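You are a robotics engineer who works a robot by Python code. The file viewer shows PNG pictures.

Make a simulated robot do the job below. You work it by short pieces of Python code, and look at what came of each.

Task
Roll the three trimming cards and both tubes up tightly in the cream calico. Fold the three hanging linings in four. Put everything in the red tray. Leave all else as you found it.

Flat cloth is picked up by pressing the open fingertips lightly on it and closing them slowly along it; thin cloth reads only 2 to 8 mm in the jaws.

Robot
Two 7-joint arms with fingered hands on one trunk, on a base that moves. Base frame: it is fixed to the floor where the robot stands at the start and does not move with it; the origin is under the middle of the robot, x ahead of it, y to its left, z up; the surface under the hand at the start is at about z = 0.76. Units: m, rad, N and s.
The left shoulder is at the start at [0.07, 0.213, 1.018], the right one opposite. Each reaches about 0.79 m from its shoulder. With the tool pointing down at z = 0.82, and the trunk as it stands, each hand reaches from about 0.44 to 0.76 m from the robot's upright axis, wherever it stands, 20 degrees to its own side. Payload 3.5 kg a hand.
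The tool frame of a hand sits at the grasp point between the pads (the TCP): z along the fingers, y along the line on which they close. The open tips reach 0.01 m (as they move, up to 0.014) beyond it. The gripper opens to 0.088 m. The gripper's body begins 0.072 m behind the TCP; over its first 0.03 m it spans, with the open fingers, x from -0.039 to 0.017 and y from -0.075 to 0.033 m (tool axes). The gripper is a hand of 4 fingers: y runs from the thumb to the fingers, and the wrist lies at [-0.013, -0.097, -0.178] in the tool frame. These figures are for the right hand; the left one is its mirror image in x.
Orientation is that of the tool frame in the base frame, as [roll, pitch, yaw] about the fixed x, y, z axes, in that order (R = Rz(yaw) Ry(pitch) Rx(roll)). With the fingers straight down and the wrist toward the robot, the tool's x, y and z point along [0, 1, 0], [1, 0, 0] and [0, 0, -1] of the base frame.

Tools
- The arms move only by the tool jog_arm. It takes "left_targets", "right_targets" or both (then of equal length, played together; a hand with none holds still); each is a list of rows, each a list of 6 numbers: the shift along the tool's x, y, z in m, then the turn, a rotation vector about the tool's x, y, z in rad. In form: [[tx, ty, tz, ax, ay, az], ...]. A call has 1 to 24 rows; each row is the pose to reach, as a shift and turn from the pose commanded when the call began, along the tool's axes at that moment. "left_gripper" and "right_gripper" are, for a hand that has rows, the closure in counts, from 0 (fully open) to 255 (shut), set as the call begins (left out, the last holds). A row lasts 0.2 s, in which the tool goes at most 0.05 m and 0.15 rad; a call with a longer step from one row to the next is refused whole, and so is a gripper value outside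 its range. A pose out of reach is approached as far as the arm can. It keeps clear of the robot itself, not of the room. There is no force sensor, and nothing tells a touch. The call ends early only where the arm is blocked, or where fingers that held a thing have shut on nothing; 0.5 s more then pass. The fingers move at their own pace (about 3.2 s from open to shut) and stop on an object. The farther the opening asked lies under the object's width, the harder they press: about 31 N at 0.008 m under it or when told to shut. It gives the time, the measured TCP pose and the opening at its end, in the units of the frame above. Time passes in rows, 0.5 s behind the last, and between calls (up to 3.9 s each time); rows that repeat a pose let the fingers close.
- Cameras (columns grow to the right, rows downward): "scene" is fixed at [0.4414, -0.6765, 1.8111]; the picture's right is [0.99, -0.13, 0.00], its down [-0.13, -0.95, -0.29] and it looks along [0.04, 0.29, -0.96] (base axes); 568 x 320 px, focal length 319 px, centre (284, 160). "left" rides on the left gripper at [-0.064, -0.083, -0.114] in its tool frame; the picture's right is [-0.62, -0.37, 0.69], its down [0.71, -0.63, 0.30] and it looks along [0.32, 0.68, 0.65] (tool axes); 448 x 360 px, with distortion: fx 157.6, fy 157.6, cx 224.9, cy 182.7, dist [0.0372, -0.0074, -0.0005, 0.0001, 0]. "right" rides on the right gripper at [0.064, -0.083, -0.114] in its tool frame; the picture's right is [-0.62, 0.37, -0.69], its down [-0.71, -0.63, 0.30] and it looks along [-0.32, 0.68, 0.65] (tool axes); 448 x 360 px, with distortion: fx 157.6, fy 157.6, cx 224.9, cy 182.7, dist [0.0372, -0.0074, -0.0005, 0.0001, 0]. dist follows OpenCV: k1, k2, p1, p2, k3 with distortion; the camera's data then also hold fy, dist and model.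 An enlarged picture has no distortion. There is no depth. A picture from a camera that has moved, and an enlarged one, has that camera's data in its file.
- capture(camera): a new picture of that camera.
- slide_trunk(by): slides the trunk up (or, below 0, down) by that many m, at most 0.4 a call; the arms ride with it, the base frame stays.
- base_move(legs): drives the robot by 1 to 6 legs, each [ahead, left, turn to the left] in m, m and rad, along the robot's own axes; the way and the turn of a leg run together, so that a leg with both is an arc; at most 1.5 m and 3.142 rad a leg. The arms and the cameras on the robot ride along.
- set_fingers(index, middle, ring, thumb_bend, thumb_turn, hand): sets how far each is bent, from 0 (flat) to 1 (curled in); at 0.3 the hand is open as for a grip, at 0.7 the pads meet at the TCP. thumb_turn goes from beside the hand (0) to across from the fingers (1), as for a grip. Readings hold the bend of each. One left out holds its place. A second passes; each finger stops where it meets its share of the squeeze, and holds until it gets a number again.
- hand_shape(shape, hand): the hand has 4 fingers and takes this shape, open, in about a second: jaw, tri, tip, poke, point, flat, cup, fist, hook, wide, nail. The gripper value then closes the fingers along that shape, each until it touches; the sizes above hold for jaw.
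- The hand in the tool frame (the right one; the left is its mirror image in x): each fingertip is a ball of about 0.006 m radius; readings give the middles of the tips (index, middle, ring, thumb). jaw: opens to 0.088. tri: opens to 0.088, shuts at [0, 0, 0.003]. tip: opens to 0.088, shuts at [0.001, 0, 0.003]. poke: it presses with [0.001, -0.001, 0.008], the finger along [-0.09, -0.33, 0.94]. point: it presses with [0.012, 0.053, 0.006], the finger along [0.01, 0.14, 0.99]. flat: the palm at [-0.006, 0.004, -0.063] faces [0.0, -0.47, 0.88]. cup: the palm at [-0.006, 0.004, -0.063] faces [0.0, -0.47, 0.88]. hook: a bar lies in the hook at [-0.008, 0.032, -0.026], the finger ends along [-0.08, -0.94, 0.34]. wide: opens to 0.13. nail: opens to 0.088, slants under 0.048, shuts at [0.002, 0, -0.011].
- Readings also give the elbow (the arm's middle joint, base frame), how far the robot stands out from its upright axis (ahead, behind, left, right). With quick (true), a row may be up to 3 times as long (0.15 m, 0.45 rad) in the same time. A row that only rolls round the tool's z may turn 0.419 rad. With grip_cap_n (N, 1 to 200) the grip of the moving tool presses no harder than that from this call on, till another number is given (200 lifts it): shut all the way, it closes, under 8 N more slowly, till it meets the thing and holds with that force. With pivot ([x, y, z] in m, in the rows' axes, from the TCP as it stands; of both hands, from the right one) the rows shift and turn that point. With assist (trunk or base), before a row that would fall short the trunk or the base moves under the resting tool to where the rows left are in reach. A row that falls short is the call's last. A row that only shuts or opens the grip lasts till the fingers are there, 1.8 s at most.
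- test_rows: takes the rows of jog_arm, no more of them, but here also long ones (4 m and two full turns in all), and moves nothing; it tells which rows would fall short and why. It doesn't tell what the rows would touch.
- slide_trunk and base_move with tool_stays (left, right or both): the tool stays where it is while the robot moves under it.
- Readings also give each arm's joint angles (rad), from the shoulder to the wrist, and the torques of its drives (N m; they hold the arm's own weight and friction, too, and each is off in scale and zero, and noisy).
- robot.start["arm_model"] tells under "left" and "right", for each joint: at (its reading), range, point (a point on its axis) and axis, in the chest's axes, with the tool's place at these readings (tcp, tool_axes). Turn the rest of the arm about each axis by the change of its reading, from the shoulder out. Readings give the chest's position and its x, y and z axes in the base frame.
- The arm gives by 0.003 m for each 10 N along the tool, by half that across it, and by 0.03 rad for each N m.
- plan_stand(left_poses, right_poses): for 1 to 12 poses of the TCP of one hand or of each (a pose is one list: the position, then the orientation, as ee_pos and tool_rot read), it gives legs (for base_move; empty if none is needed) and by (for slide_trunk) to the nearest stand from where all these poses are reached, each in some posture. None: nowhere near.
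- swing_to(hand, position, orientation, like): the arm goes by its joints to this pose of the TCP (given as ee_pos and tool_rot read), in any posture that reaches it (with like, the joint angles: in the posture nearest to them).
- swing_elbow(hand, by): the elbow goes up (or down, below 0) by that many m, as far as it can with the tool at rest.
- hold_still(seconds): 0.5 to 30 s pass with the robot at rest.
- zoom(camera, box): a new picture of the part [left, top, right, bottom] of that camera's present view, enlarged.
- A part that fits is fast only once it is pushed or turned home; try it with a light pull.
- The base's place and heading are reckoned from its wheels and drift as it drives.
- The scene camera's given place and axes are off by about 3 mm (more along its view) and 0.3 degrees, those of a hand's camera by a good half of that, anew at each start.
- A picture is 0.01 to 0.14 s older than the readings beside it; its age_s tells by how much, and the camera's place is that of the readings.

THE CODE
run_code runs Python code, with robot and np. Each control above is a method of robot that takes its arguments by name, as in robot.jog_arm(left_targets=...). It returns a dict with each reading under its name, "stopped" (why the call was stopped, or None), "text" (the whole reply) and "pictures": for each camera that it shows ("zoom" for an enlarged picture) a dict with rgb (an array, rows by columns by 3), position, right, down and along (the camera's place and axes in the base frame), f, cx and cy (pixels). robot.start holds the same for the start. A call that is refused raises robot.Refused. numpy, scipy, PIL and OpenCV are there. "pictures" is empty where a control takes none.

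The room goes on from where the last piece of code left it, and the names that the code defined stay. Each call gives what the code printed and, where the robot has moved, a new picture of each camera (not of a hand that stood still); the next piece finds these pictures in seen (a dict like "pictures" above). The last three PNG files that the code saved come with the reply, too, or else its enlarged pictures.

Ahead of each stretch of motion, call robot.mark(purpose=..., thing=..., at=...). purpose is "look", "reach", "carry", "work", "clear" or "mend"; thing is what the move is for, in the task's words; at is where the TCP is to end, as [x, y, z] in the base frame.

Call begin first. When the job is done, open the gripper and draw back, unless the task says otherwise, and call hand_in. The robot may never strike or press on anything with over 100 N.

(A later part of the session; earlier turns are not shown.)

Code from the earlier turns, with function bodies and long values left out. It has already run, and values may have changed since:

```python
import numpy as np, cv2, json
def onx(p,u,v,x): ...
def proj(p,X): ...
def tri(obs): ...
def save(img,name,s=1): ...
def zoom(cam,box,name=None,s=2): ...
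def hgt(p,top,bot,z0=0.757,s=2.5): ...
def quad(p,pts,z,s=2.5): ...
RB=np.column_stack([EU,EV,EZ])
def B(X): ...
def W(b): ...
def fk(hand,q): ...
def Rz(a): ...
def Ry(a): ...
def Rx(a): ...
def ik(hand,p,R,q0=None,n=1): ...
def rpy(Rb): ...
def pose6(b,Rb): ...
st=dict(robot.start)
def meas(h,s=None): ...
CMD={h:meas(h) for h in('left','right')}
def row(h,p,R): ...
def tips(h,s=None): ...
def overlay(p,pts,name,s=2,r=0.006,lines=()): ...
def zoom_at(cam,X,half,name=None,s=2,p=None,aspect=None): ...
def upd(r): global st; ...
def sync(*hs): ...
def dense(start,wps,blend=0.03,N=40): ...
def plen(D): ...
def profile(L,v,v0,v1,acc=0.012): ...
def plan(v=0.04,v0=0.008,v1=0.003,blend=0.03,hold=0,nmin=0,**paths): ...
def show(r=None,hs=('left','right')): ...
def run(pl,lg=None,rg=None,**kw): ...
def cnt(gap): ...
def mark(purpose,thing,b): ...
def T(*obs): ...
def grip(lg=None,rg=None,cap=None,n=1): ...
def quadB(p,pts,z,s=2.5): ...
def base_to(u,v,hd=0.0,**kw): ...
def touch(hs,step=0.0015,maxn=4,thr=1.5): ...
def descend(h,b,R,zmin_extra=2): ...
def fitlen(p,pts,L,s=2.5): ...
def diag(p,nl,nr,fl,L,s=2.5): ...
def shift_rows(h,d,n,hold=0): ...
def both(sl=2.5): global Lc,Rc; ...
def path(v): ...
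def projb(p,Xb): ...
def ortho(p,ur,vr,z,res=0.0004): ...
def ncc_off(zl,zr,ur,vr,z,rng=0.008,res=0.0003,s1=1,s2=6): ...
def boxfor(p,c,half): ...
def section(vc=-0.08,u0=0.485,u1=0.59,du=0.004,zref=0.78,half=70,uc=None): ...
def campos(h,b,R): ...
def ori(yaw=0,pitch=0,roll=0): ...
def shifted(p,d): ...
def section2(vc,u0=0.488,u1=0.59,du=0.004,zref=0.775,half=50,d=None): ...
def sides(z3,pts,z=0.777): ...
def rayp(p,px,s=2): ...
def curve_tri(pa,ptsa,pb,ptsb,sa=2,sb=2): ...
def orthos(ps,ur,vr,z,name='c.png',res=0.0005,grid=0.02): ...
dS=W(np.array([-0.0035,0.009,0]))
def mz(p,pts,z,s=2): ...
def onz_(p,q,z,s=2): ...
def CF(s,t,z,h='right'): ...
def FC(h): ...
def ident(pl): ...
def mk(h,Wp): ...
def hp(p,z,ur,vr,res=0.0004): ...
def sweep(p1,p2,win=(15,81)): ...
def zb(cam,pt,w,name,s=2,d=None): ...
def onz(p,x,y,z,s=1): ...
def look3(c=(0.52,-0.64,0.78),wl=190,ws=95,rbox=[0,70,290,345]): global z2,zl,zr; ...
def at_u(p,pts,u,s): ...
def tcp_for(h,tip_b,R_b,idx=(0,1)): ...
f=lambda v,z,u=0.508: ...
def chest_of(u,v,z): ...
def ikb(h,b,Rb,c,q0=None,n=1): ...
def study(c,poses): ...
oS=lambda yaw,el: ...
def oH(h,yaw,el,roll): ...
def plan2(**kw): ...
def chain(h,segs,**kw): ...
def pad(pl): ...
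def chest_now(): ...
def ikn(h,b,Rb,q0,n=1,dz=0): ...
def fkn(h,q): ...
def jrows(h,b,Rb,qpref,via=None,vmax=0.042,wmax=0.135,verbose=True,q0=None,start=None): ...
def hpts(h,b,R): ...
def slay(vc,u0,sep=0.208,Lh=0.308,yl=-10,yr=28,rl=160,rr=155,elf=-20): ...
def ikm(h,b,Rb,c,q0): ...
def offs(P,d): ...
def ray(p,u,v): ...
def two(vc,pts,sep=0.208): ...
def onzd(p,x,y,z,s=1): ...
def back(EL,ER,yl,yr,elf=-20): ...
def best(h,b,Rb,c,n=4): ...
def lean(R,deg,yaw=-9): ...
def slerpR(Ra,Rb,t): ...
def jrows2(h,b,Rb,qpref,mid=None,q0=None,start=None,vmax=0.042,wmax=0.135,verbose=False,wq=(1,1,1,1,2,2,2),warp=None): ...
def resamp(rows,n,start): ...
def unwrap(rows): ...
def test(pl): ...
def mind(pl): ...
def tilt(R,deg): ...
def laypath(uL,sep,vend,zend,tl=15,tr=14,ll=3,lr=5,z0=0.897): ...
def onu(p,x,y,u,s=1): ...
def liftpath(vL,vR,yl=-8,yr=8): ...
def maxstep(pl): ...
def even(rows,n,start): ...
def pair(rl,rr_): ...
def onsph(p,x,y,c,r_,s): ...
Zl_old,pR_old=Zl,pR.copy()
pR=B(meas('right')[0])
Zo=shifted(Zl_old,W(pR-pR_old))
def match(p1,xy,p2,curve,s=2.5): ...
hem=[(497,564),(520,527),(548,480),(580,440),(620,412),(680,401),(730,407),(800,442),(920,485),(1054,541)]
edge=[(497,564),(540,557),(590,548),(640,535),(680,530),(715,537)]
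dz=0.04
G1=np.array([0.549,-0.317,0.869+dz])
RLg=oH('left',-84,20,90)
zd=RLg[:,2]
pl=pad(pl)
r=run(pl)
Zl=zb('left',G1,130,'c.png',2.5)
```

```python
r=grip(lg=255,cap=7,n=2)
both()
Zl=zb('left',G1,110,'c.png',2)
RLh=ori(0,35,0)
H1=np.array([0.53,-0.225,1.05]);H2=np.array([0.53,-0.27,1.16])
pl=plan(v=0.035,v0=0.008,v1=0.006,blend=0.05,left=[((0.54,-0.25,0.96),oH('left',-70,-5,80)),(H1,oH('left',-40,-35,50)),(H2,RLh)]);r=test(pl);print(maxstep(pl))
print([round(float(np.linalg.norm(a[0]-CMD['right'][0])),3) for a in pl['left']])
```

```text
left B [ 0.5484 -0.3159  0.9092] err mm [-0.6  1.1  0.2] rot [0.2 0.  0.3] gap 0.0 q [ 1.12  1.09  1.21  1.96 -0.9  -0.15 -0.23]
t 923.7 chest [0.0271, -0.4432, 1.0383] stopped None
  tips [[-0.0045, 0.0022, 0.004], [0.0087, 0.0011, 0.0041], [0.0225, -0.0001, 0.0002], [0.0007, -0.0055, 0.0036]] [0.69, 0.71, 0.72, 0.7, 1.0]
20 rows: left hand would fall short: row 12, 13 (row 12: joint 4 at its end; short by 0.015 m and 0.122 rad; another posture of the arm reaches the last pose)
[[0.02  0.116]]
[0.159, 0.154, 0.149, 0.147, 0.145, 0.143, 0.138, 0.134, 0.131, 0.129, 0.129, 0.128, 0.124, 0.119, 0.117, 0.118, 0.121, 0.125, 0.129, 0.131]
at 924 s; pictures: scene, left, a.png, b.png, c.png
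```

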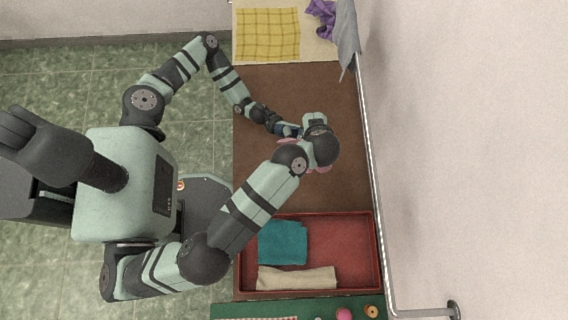

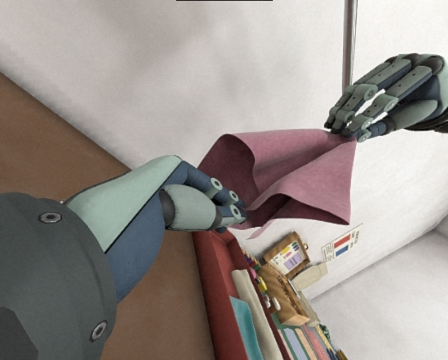

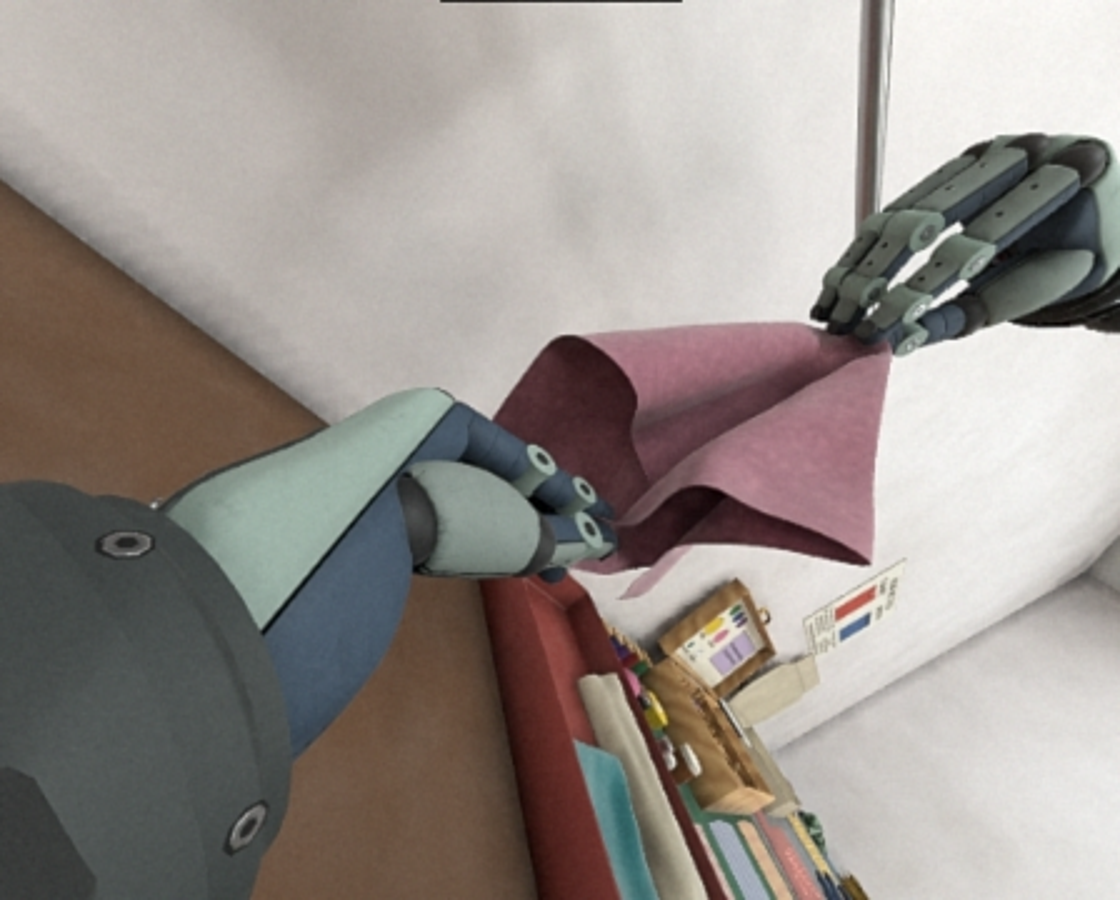

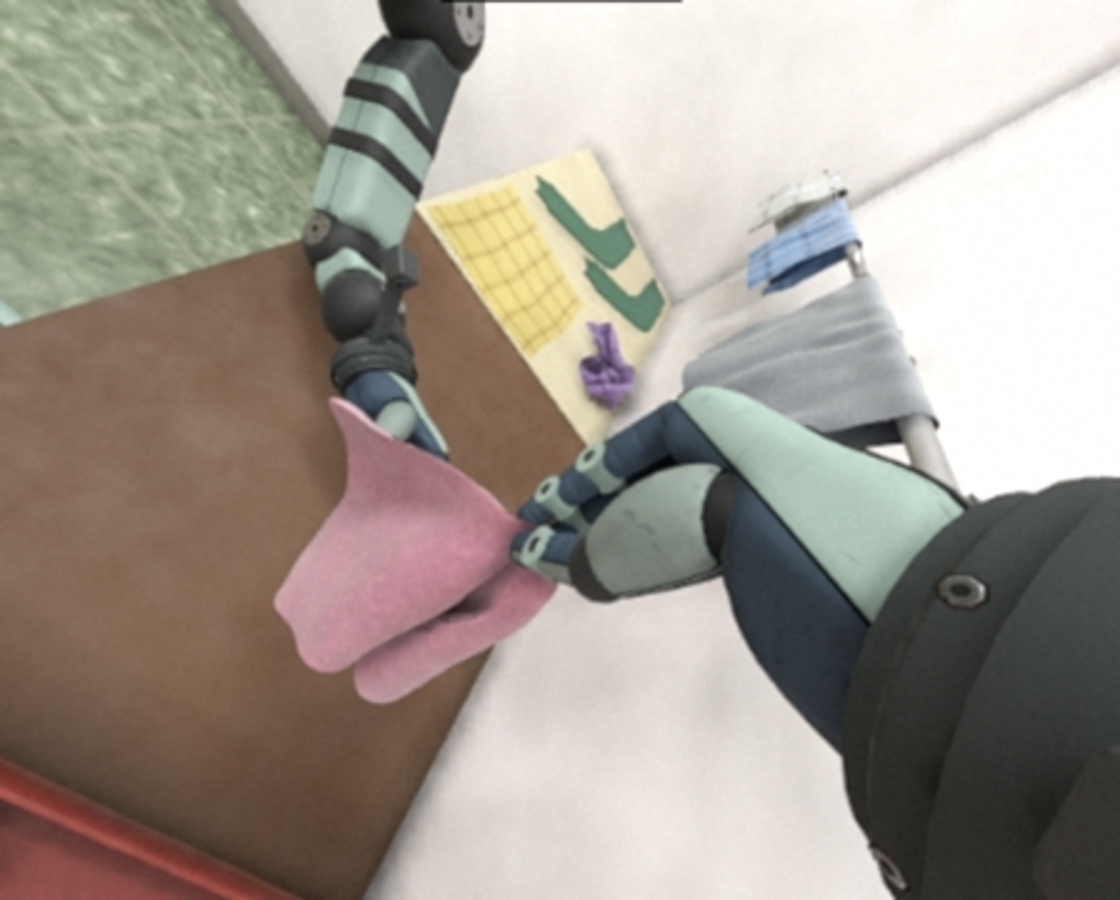

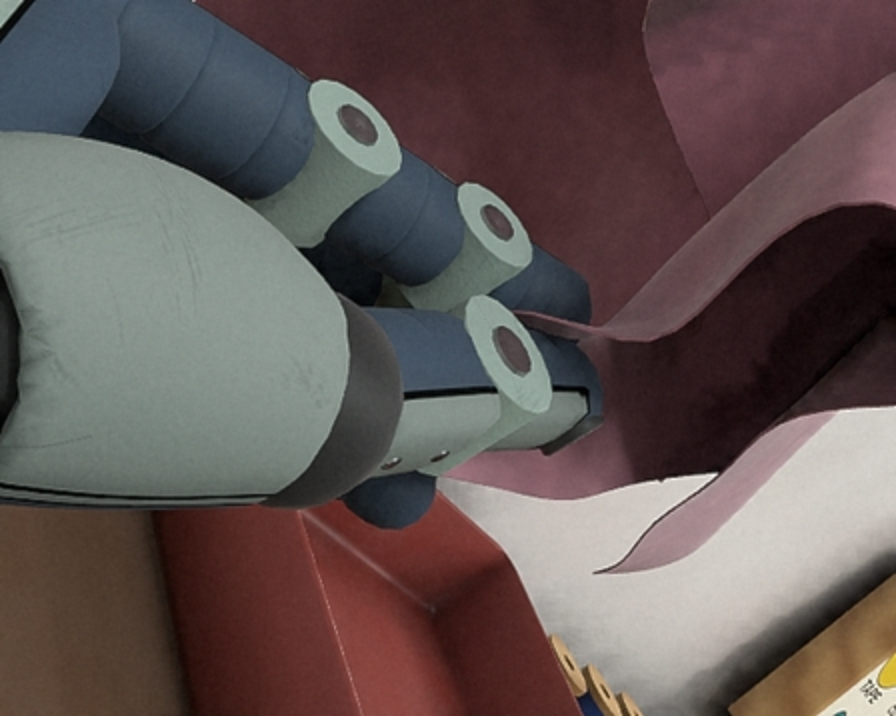

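```python
R0=RB.T@CMD['left'][1];RLh=ori(-10,15,0)
H1=np.array([0.555,-0.275,1.03]);H2=np.array([0.555,-0.275,1.165])
pR=B(CMD['right'][0]);RRc=RB.T@CMD['right'][1]
pl1=plan(v=0.04,v0=0.01,v1=0.02,blend=0.05,left=[((0.555,-0.28,0.96),slerpR(R0,RLh,0.3)),(H1,slerpR(R0,RLh,0.6))],right=[((0.575,-0.41,1.05),RRc)])
print([round(float(np.linalg.norm(a[0]-b[0])),3) for a,b in zip(pl1['left'],pl1['right'])])
keep=dict(CMD);CMD.update({h:pl1[h][-1] for h in pl1})
pl2=plan(v=0.03,v0=0.015,v1=0.004,blend=0.05,left=[(H2,RLh)],right=[((0.575,-0.415,1.055),RRc),((0.55,-0.50,1.05),RRc)])
pl2['right']=[pl1['right'][-1]]*3+even(pl2['right'],len(pl2['left'])-3,pl1['right'][-1])
print([round(float(np.linalg.norm(a[0]-b[0])),3) for a,b in zip(pl2['left'],pl2['right'])])
CMD.update(keep)
pa={h:pl1[h]+pl2[h] for h in pl1};r=test(pa);print(min(mind(pa)),maxstep(pa))
if 'every row' in r['text'] and min(mind(pa))>0.075 and maxstep(pa)[:,1].max()<0.148:
    mark('mend','pink lining',H2)
    r=run(pl1)
    if not r['stopped']: r=run(pl2,rg=cnt(0.04))
    print(st['left_fingertips'])
```

```text
[0.158, 0.152, 0.146, 0.141, 0.139, 0.136, 0.134, 0.132, 0.133, 0.135, 0.138]
[0.137, 0.137, 0.139, 0.148, 0.166, 0.188, 0.21, 0.231, 0.246, 0.253]
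21 rows: every row is in reach
0.132 [[0.017 0.124]
 [0.018 0.   ]]
left B [ 0.5539 -0.2743  1.0305] err mm [-1.1  0.7  0.5] rot [-0.1  0.2  0. ] gap 0.0 q [ 2.03  1.31  1.54  2.17  0.74 -0.01 -0.35]
right B [ 0.5744 -0.4094  1.0504] err mm [-0.6  0.6  0.4] rot [ 0.1 -0.  -0.1] gap 0.0 q [ 2.36  0.21  1.06  1.28  0.53 -0.96 -1.48]
t 926.9 chest [0.0271, -0.4438, 1.0374] stopped None
left B [ 0.5541 -0.2752  1.1658] err mm [-0.9 -0.2  0.8] rot [0.1 0.2 0. ] gap 0.0 q [ 2.7   0.69  1.31  1.75  1.31 -0.22 -0.6 ]
right B [ 0.5489 -0.5001  1.0508] err mm [-1.1 -0.1  0.8] rot [-0.  -0.1 -0.1] gap 0.0391 q [ 2.47  0.48  0.98  1.52  0.56 -0.96 -1.56]
t 929.9 chest [0.0267, -0.4444, 1.0385] stopped None
[[-0.0051, 0.0025, 0.0048], [0.0093, 0.0013, 0.0037], [0.0225, -0.0001, 0.0002], [-0.0001, -0.0029, 0.0028]]
at 930 s; pictures: scene, right, left
```

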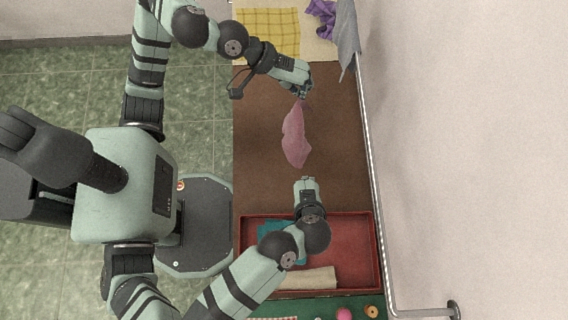

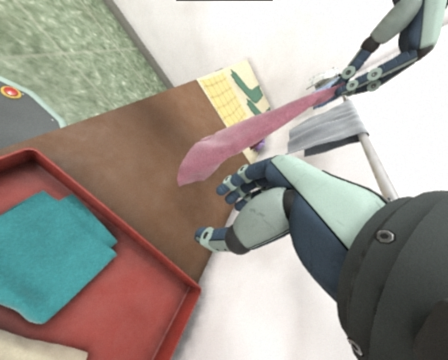

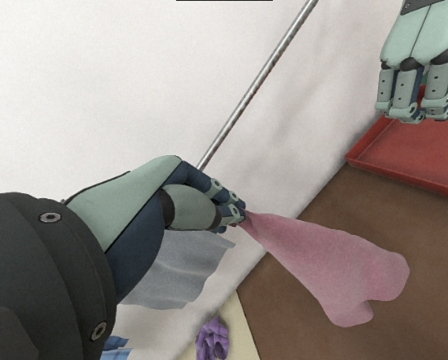

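```python
both()
Zl=zoom('left',[215,175,425,345],'a.png',2.5)
Zr=zoom('right',[165,55,355,205],'b.png',2.5)
Sz=zoom('scene',[250,85,350,180],'c.png',2)
```

```text
at 933 s; pictures: a.png, b.png, c.png
```

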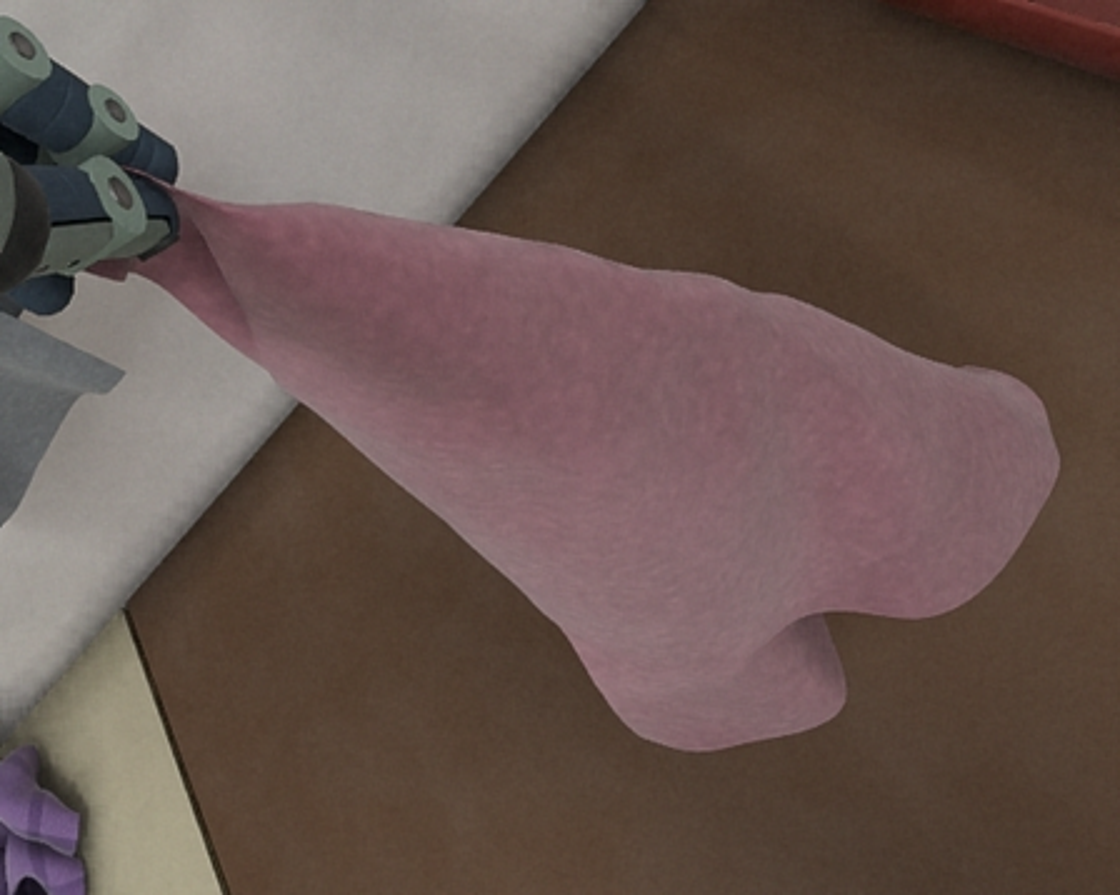

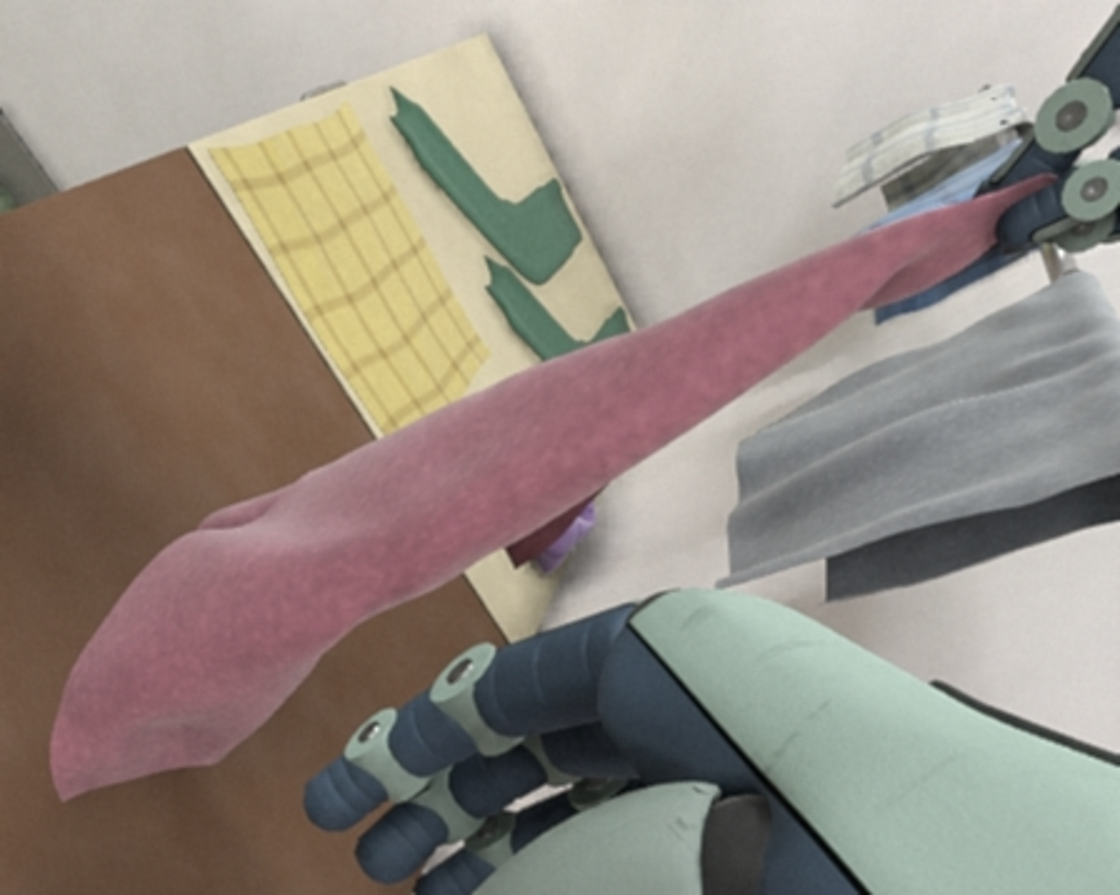

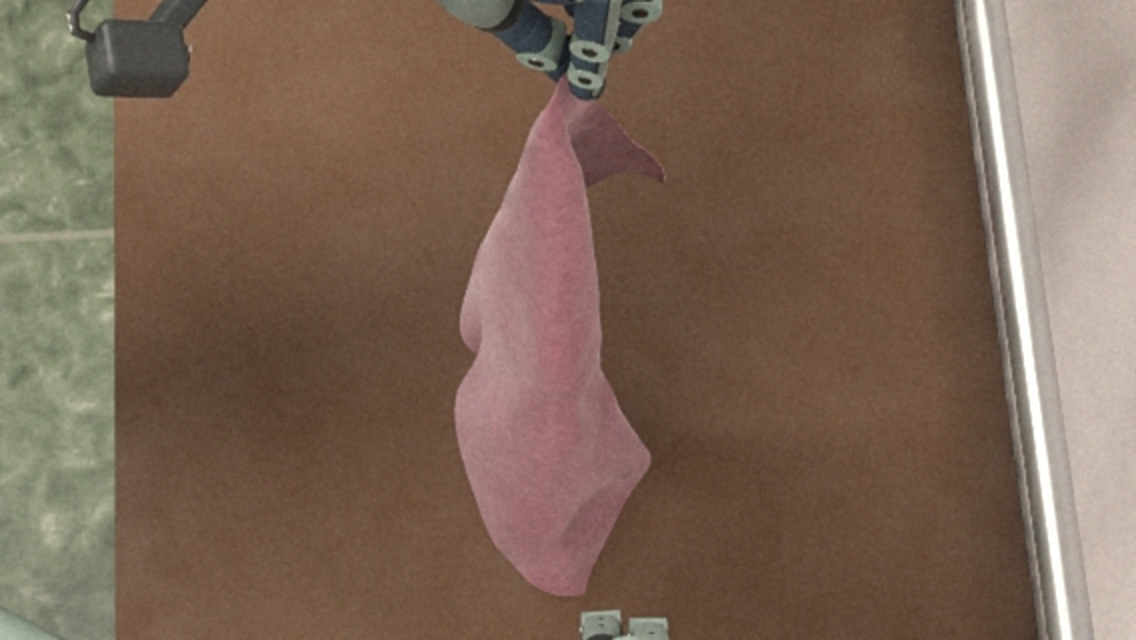

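```python
Szs=shifted(Sz,dS)
X,e=T((Szs,665,181,2),(Zr,516,567,2.5));print('corner',X,e,np.linalg.norm(X-B(meas('left')[0])))
print('low corner',T((Szs,583,594,2),(Zr,64,801,2.5)),T((Szs,650,458,2),(Zr,216,765,2.5)))
for z in (0.94,0.97,1.0,1.05): print(z,onz(Szs,600,104,z,2),onz(Szs,635,143,z,2),onz(Szs,620,172,z,2),onz(Szs,588,185,z,2))
c=chest_now()[0];qn=np.array(st['left_joint angles'])
for b in ((0.55,-0.25,1.165),(0.55,-0.18,1.165),(0.52,-0.15,1.165)):
    q=qn
    for yaw in (30,60,90,120,140):
        for ln in (25,):
            e,q,m,j=ikm('left',b,lean(ori(yaw),ln,0),c,q);print(b,yaw,ln,round(e,4),q.round(2),round(m,2),j,(fk('left',q)[2][[3,5]]+c).round(2).tolist())
```

```text
corner [ 0.6021 -0.2326  0.9789] [0.0026 0.0026] 0.1975488269492086
low corner (array([ 0.5657, -0.3696,  0.8187]), array([0.001, 0.001])) (array([ 0.6017, -0.3101,  0.8382]), array([0.0025, 0.0025]))
0.94 [ 0.578 -0.174  0.94 ] [ 0.593 -0.194  0.94 ] [ 0.585 -0.208  0.94 ] [ 0.57  -0.213  0.94 ]
0.97 [ 0.575 -0.189  0.97 ] [ 0.589 -0.209  0.97 ] [ 0.582 -0.222  0.97 ] [ 0.568 -0.228  0.97 ]
1.0 [ 0.573 -0.205  1.   ] [ 0.586 -0.224  1.   ] [ 0.579 -0.237  1.   ] [ 0.565 -0.242  1.   ]
1.05 [ 0.568 -0.231  1.05 ] [ 0.58  -0.249  1.05 ] [ 0.574 -0.261  1.05 ] [ 0.561 -0.266  1.05 ]
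(0.55, -0.25, 1.165) 30 25 0.0001 [ 2.95  0.42  0.96  1.9   1.34 -0.12  0.25] 0.02 1 [[0.2, -0.13, 1.31], [0.39, -0.29, 1.29]]
(0.55, -0.25, 1.165) 60 25 0.0001 [ 2.95  0.12  0.8   1.68  1.44 -0.4   0.63] 0.02 1 [[0.21, -0.21, 1.32], [0.42, -0.33, 1.3]]
(0.55, -0.25, 1.165) 90 25 0.0001 [ 2.95 -0.26  0.37  1.42  1.28 -0.95  0.9 ] 0.02 1 [[0.21, -0.31, 1.31], [0.46, -0.35, 1.32]]
(0.55, -0.25, 1.165) 120 25 0.0171 [ 2.79 -0.38  0.08  1.17  1.45 -1.35  0.98] 0.02 2 [[0.25, -0.34, 1.28], [0.49, -0.33, 1.33]]
(0.55, -0.25, 1.165) 140 25 0.0001 [ 2.82 -0.35 -0.21  1.19 -0.06 -1.74  2.48] 0.05 2 [[0.25, -0.32, 1.3], [0.53, -0.32, 1.35]]
(0.55, -0.18, 1.165) 30 25 0.0001 [ 2.95  0.64  0.95  1.92  1.39 -0.03  0.06] 0.02 1 [[0.2, -0.07, 1.28], [0.39, -0.22, 1.29]]
(0.55, -0.18, 1.165) 60 25 0.0054 [ 2.95  0.31  0.76  1.73  1.45 -0.28  0.51] 0.02 5 [[0.21, -0.15, 1.32], [0.43, -0.26, 1.3]]
(0.55, -0.18, 1.165) 90 25 0.0001 [ 2.95 -0.05  0.39  1.49  1.34 -0.76  0.82] 0.02 1 [[0.21, -0.25, 1.32], [0.46, -0.28, 1.32]]
(0.55, -0.18, 1.165) 120 25 0.0001 [ 2.8  -0.37 -0.18  1.27  0.99 -1.41  1.19] 0.03 2 [[0.25, -0.33, 1.29], [0.51, -0.27, 1.34]]
(0.55, -0.18, 1.165) 140 25 0.0001 [ 2.81 -0.29 -0.4   1.24 -0.23 -1.66  2.46] 0.11 2 [[0.25, -0.3, 1.3], [0.53, -0.25, 1.35]]
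(0.52, -0.15, 1.165) 30 25 0.019 [ 2.95  0.81  1.02  1.97  1.45 -0.   -0.04] 0.02 5 [[0.19, -0.03, 1.25], [0.38, -0.18, 1.28]]
(0.52, -0.15, 1.165) 60 25 0.036 [ 2.95  0.38  0.72  1.73  1.45 -0.26  0.44] 0.02 5 [[0.21, -0.13, 1.31], [0.43, -0.23, 1.3]]
(0.52, -0.15, 1.165) 90 25 0.0174 [ 2.95  0.03  0.4   1.5   1.45 -0.72  0.72] 0.02 1 [[0.21, -0.23, 1.32], [0.46, -0.25, 1.32]]
(0.52, -0.15, 1.165) 120 25 0.0001 [ 2.92 -0.29 -0.11  1.43  1.04 -1.29  1.15] 0.05 1 [[0.22, -0.31, 1.31], [0.48, -0.24, 1.34]]
(0.52, -0.15, 1.165) 140 25 0.0001 [ 2.78 -0.36 -0.37  1.28  0.91 -1.63  1.38] 0.04 2 [[0.26, -0.32, 1.29], [0.5, -0.22, 1.35]]
at 933 s; pictures: none, as the robot has not moved
```

```python
c0=chest_now()[0];qn=np.array(st['left_joint angles'])
for dz in (0.12,0.2):
  for b in ((0.55,-0.22,1.17),(0.56,-0.17,1.17)):
    q=qn;s=''
    for yaw in (20,50,80,110,130,150,170):
        e,q,m,j=ikm('left',b,lean(ori(yaw),20,0),c0+[0,0,dz],q);s+=' %d:%.2f(j%d)%s'%(yaw,m,j,'!' if e>0.002 else '')
    print(dz,b,s,q.round(2))
  for b in ((0.50,-0.25,0.98),(0.51,-0.20,0.98)):
    s=''
    for yaw,el in ((0,-30),(-20,-30),(20,-30),(0,-50)):
        e,q,m,j=best('right',b,oH('right',yaw,el,90),c0+[0,0,dz],3);s+=' %d,%d:%.2f(j%d)%s'%(yaw,el,m,j,'!' if e>0.002 else '')
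    print('  right',b,s,q.round(2))
```

```text
0.12 (0.55, -0.22, 1.17)  20:0.16(j1) 50:0.05(j1) 80:0.10(j1) 110:0.18(j1) 130:0.11(j2) 150:0.12(j2) 170:0.25(j2) [ 2.65 -0.15  0.02  1.32  0.63 -1.64  2.42]
0.12 (0.56, -0.17, 1.17)  20:0.19(j5) 50:0.04(j1) 80:0.09(j1) 110:0.20(j1) 130:0.18(j2) 150:0.17(j2) 170:0.29(j2) [ 2.61 -0.11 -0.13  1.28  0.49 -1.64  2.42]
  right (0.5, -0.25, 0.98)  0,-30:0.02(j6)! -20,-30:0.02(j6)! 20,-30:0.02(j6)! 0,-50:0.02(j6)! [ 1.   -0.38  1.78  1.31 -0.08  1.99 -0.34]
  right (0.51, -0.2, 0.98)  0,-30:0.02(j2)! -20,-30:0.02(j2)! 20,-30:0.02(j2)! 0,-50:0.02(j2)! [ 1.01 -0.38  1.75  1.35 -0.13  1.99 -0.37]
0.2 (0.55, -0.22, 1.17)  20:0.17(j4) 50:0.21(j1) 80:0.25(j1) 110:0.30(j2) 130:0.27(j2) 150:0.30(j2) 170:0.40(j2) [ 2.54 -0.    0.27  1.44  0.91 -1.34  2.36]
0.2 (0.56, -0.17, 1.17)  20:0.22(j4) 50:0.19(j1) 80:0.24(j1) 110:0.31(j1) 130:0.33(j2) 150:0.34(j2) 170:0.42(j2) [ 2.51  0.02  0.13  1.38  0.9  -1.36  2.23]
  right (0.5, -0.25, 0.98)  0,-30:0.02(j6)! -20,-30:0.02(j2)! 20,-30:0.02(j6)! 0,-50:0.02(j6)! [ 0.88 -0.38  1.7   1.23 -0.06  1.99 -0.22]
  right (0.51, -0.2, 0.98)  0,-30:0.02(j2)! -20,-30:0.02(j2)! 20,-30:0.02(j2)! 0,-50:0.02(j2)! [ 0.9  -0.38  1.68  1.28 -0.09  1.99 -0.25]
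at 933 s; pictures: none, as the robot has not moved
```

```python
c=c0+[0,0,0.2]
qLs=np.array([2.54,0,0.27,1.44,0.9,-1.34,2.36]);qRs=np.array([1.2,0.1,1.5,1.6,-0.3,1.2,0.3])
for uL in (0.56,0.61):
  for vL in (-0.26,-0.32,-0.38):
    s=''
    q=qn
    for yaw in (60,110,150,175,190):
        e,q,m,j=ikm('left',(uL,vL,1.17),lean(ori(yaw),20,0),c,q);s+=' %d:%.2f(j%d)%s'%(yaw,m,j,'!' if e>0.002 else '')
    s+='  | R'
    for yaw,el in ((20,-30),(35,-30),(50,-30),(35,-10)):
        e,q2,m,j=ikm('right',(uL-0.03,vL-0.05,0.99),oH('right',yaw,el,90),c,qRs);s+=' %d,%d:%.2f(j%d)%s'%(yaw,el,m,j,'!' if e>0.002 else '')
    print(uL,vL,s,q2.round(2))
```

```text
0.56 -0.26  60:0.27(j1) 110:0.20(j2) 150:0.20(j2) 175:0.36(j2) 190:0.37(j7)  | R 20,-30:0.02(j6)! 35,-30:0.14(j6) 50,-30:0.39(j6) 35,-10:0.11(j6) [ 1.25 -0.14  1.13  1.65  0.28  1.9   0.61]
0.56 -0.32  60:0.27(j2) 110:0.04(j2) 150:0.09(j2) 175:0.27(j2) 190:0.28(j7)  | R 20,-30:0.02(j6)! 35,-30:0.13(j6) 50,-30:0.41(j6) 35,-10:0.07(j6) [1.31 0.03 1.06 1.85 0.27 1.93 0.67]
0.56 -0.38  60:0.11(j2) 110:0.02(j2)! 150:0.02(j2)! 175:0.14(j2) 190:0.23(j7)  | R 20,-30:0.02(j6)! 35,-30:0.16(j6) 50,-30:0.34(j4) 35,-10:0.07(j6) [1.43 0.15 0.9  2.02 0.18 1.94 0.74]
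0.61 -0.26  60:0.36(j5) 110:0.09(j2) 150:0.11(j2) 175:0.25(j2) 190:0.33(j2)  | R 20,-30:0.10(j6) 35,-30:0.29(j6) 50,-30:0.52(j2) 35,-10:0.27(j6) [ 1.31 -0.13  1.1   1.53  0.2   1.74  0.57]
0.61 -0.32  60:0.23(j2) 110:0.02(j2) 150:0.02(j2) 175:0.15(j2) 190:0.24(j2)  | R 20,-30:0.06(j6) 35,-30:0.28(j6) 50,-30:0.57(j6) 35,-10:0.24(j6) [1.37 0.03 1.05 1.73 0.25 1.77 0.67]
0.61 -0.38  60:0.06(j2) 110:0.02(j2)! 150:0.02(j2)! 175:0.04(j2) 190:0.11(j2)  | R 20,-30:0.06(j6) 35,-30:0.32(j6) 50,-30:0.51(j4) 35,-10:0.24(j6) [1.48 0.15 0.88 1.89 0.14 1.77 0.72]
at 933 s; pictures: none, as the robot has not moved
```

```python
mark('mend','pink lining',(0.57,-0.255,1.17))
r=upd(robot.slide_trunk(by=0.2,tool_stays='both'));sync();show(r)
print(st['left_fingertips'],r['text'][:300])
```

```text
left B [ 0.5539 -0.2752  1.1643] err mm [0. 0. 0.] rot [0. 0. 0.] gap 0.0 q [ 2.38  0.87  1.17  2.27  1.1   0.3  -0.37]
right B [ 0.5491 -0.4991  1.05  ] err mm [0. 0. 0.] rot [0. 0. 0.] gap 0.0391 q [ 2.11  0.54  0.91  1.75  0.43 -0.5  -1.71]
t 936.2 chest [0.0275, -0.4445, 1.2365] stopped None
[[-0.0051, 0.0025, 0.0048], [0.0093, 0.0013, 0.0037], [0.0225, -0.0001, 0.0002], [-0.0001, -0.0029, 0.0028]] time_s: 936.2
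left_ee_pos: [0.5284, -0.3215, 1.1643]
left_tool_rot: [2.883, 0.0, 1.309]
left_finger_gap: 0.0
left_shape: jaw
left_bend: [0.69, 0.71, 0.72, 0.7, 1.0]
left_fingertips: [[-0.0051, 0.0025, 0.0048], [0.0093, 0.0013, 0.0037], [0.0225, -0.0001, 0.0002], [-0.0001, -0.0029, 0.0028]]
left_join
at 936 s; pictures: scene
```

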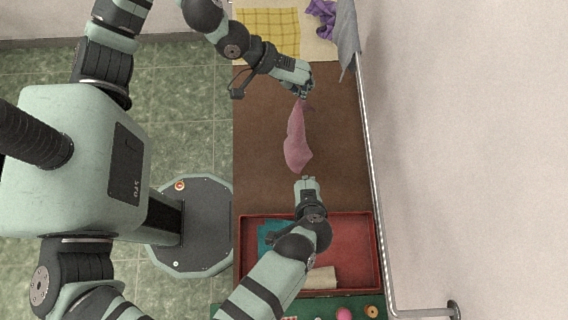

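```python
H3=np.array([0.565,-0.25,1.175])
def yawrows(h,p1,y0,y1,l0,l1,n=28):
    p0=B(CMD[h][0]);out=[]
    for t in np.linspace(0,1,n+1)[1:]:
        out.append((W(p0+(p1-p0)*min(1,2*t)),RB@lean(ori(y0+(y1-y0)*t),l0+(l1-l0)*t,-10*(1-t))))
    return out
RRs=oH('right',42,-30,90);preR=np.array([0.535,-0.31,0.995])-RRs[:,2]*0.085
for l1 in (10,20):
    rl=yawrows('left',H3,-10,182,15,l1)
    rr_,_=jrows2('right',preR,RRs,np.array([1.3,0.0,1.1,1.75,0.25,1.8,0.62]),mid=(0.50,-0.45,1.04))
    pl=pair(rl,rr_);r=test(pl);print(l1,min(mind(pl)),preR)
    if 'every row' in r['text']: break
```

```text
27 rows: left hand would fall short: row 17, 18, 19, 20, 21, 22, 23, 24 (row 17: the arm would meet the robot's body; short by 0.0 m and 0.07 rad; another posture of the arm reaches the last pose)
10 0.195 [ 0.4803 -0.3593  1.0375]
27 rows: every row is in reach
20 0.195 [ 0.4803 -0.3593  1.0375]
at 936 s; pictures: scene
```

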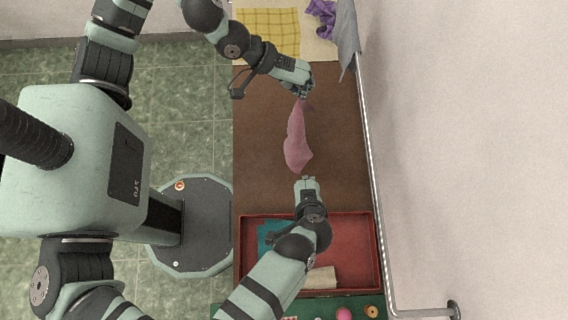

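```python
r=run(pl)
print(st['left_fingertips'])
```

```text
left B [ 0.5644 -0.2503  1.1757] err mm [-0.6 -0.3  0.7] rot [-0.2 -0.  -0.1] gap 0.0 q [ 2.44  0.01  0.4   1.24  1.21 -1.42  2.32]
right B [ 0.4803 -0.3588  1.0383] err mm [0.  0.5 0.8] rot [-0.1 -0.   0. ] gap 0.0391 q [ 1.09  0.15  1.51  2.16  0.2   2.   -0.1 ]
t 943.8 chest [0.0278, -0.4447, 1.2381] stopped None
[[-0.0055, 0.0053, 0.0037], [0.0088, -0.0013, 0.0026], [0.0225, -0.0001, 0.0002], [-0.0017, -0.001, 0.0032]]
at 944 s; pictures: scene, right, left
```

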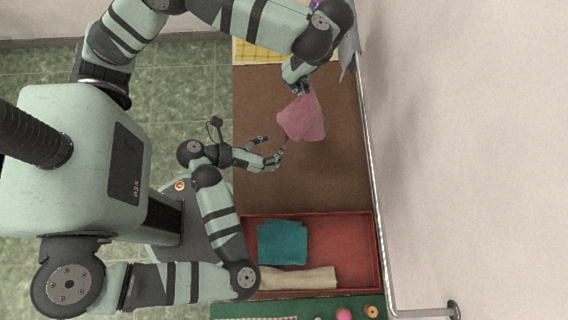

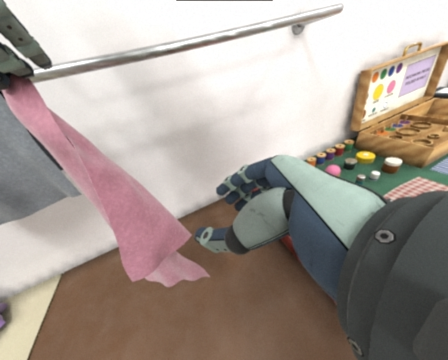

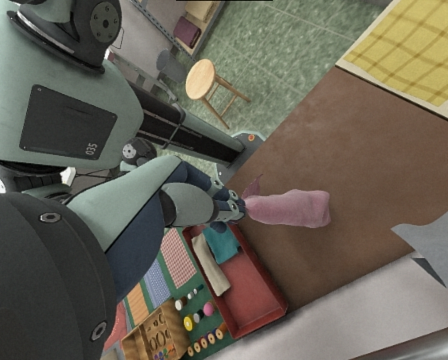

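```python
both()
Sz=zoom('scene',[250,75,350,180],'c.png',2)
```

```text
at 944 s; pictures: a.png, b.png, c.png
```

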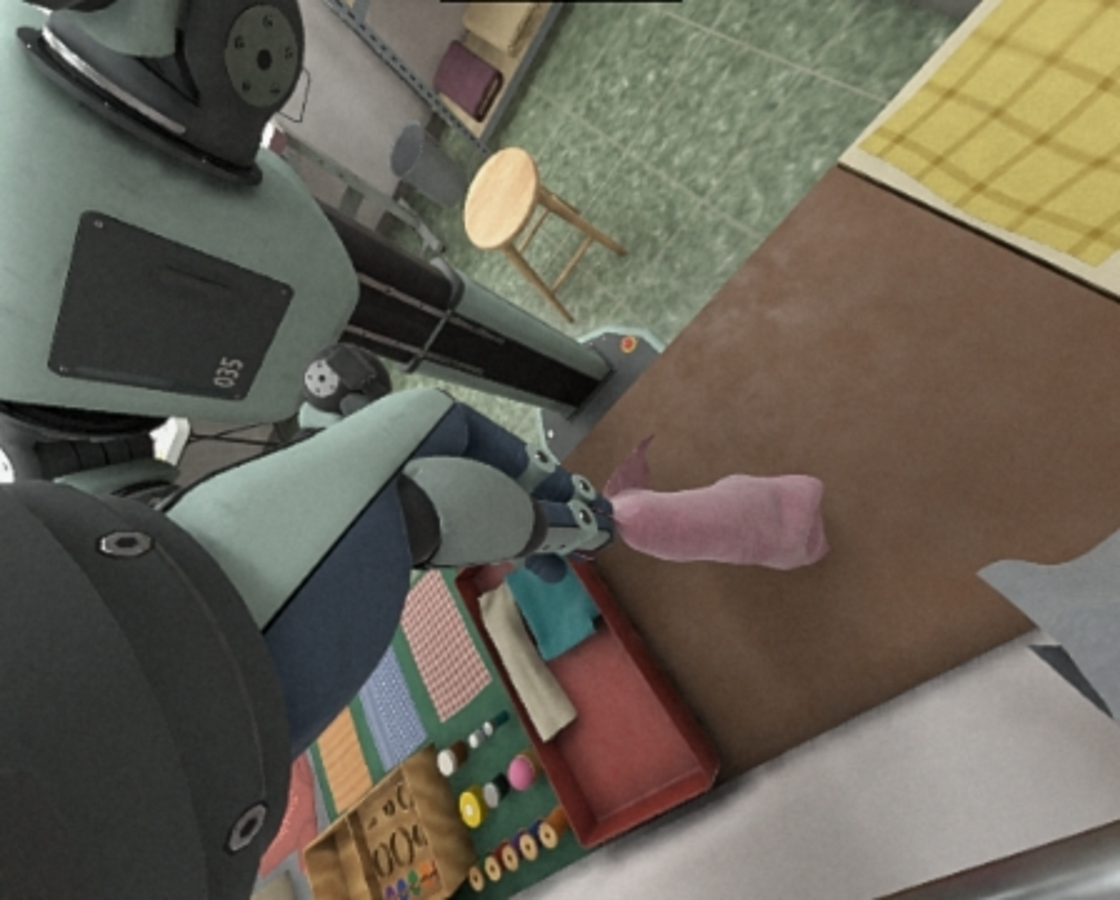

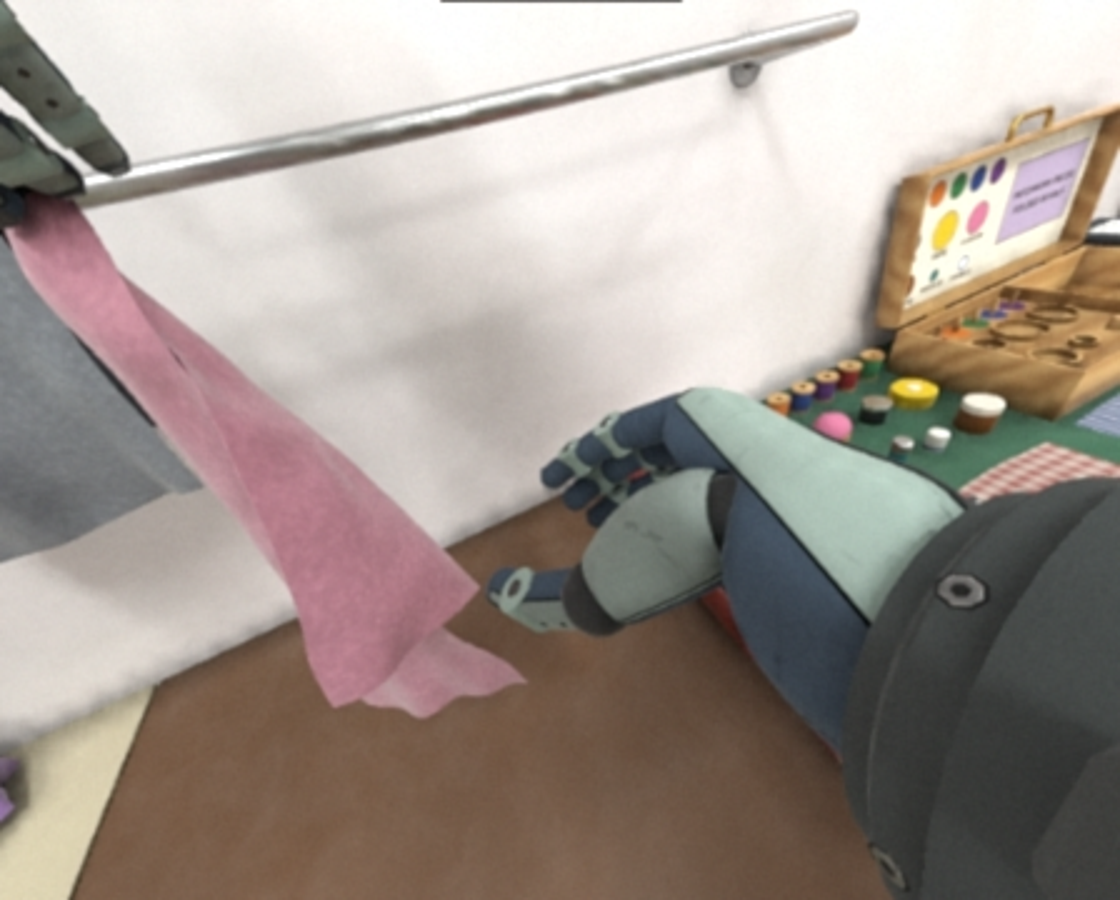

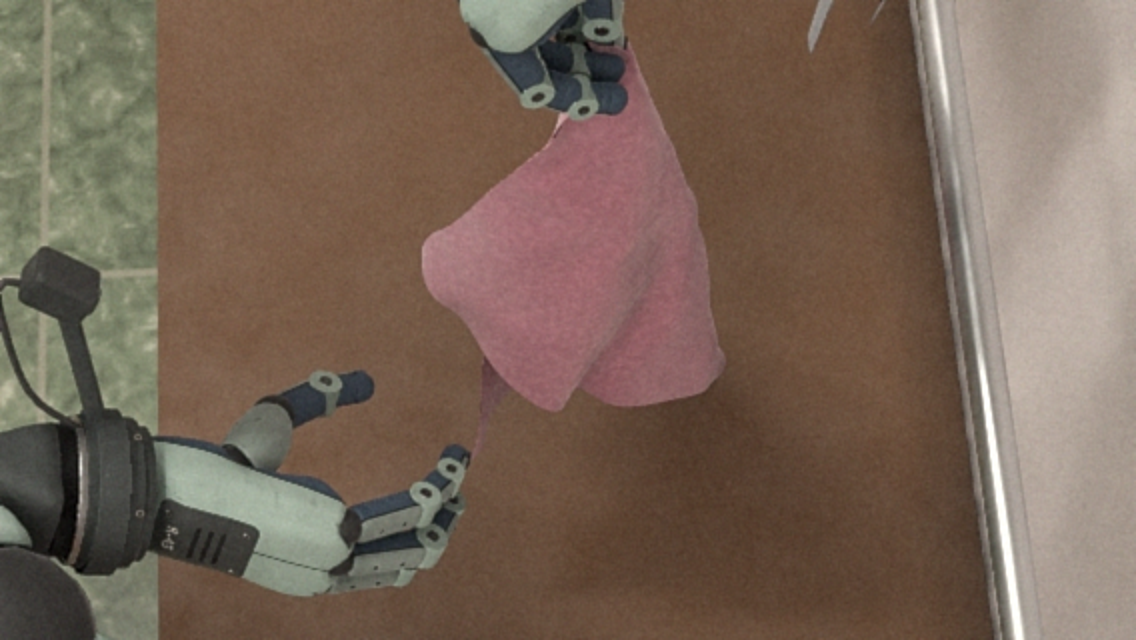

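```python
Zr=zoom('right',[0,70,270,300],'a.png',2.5)
Zl=zoom('left',[205,155,345,245],'b.png',2.5)
Sz=zoom('scene',[265,85,335,160],'c.png',2)
```

```text
at 944 s; pictures: a.png, b.png, c.png
```

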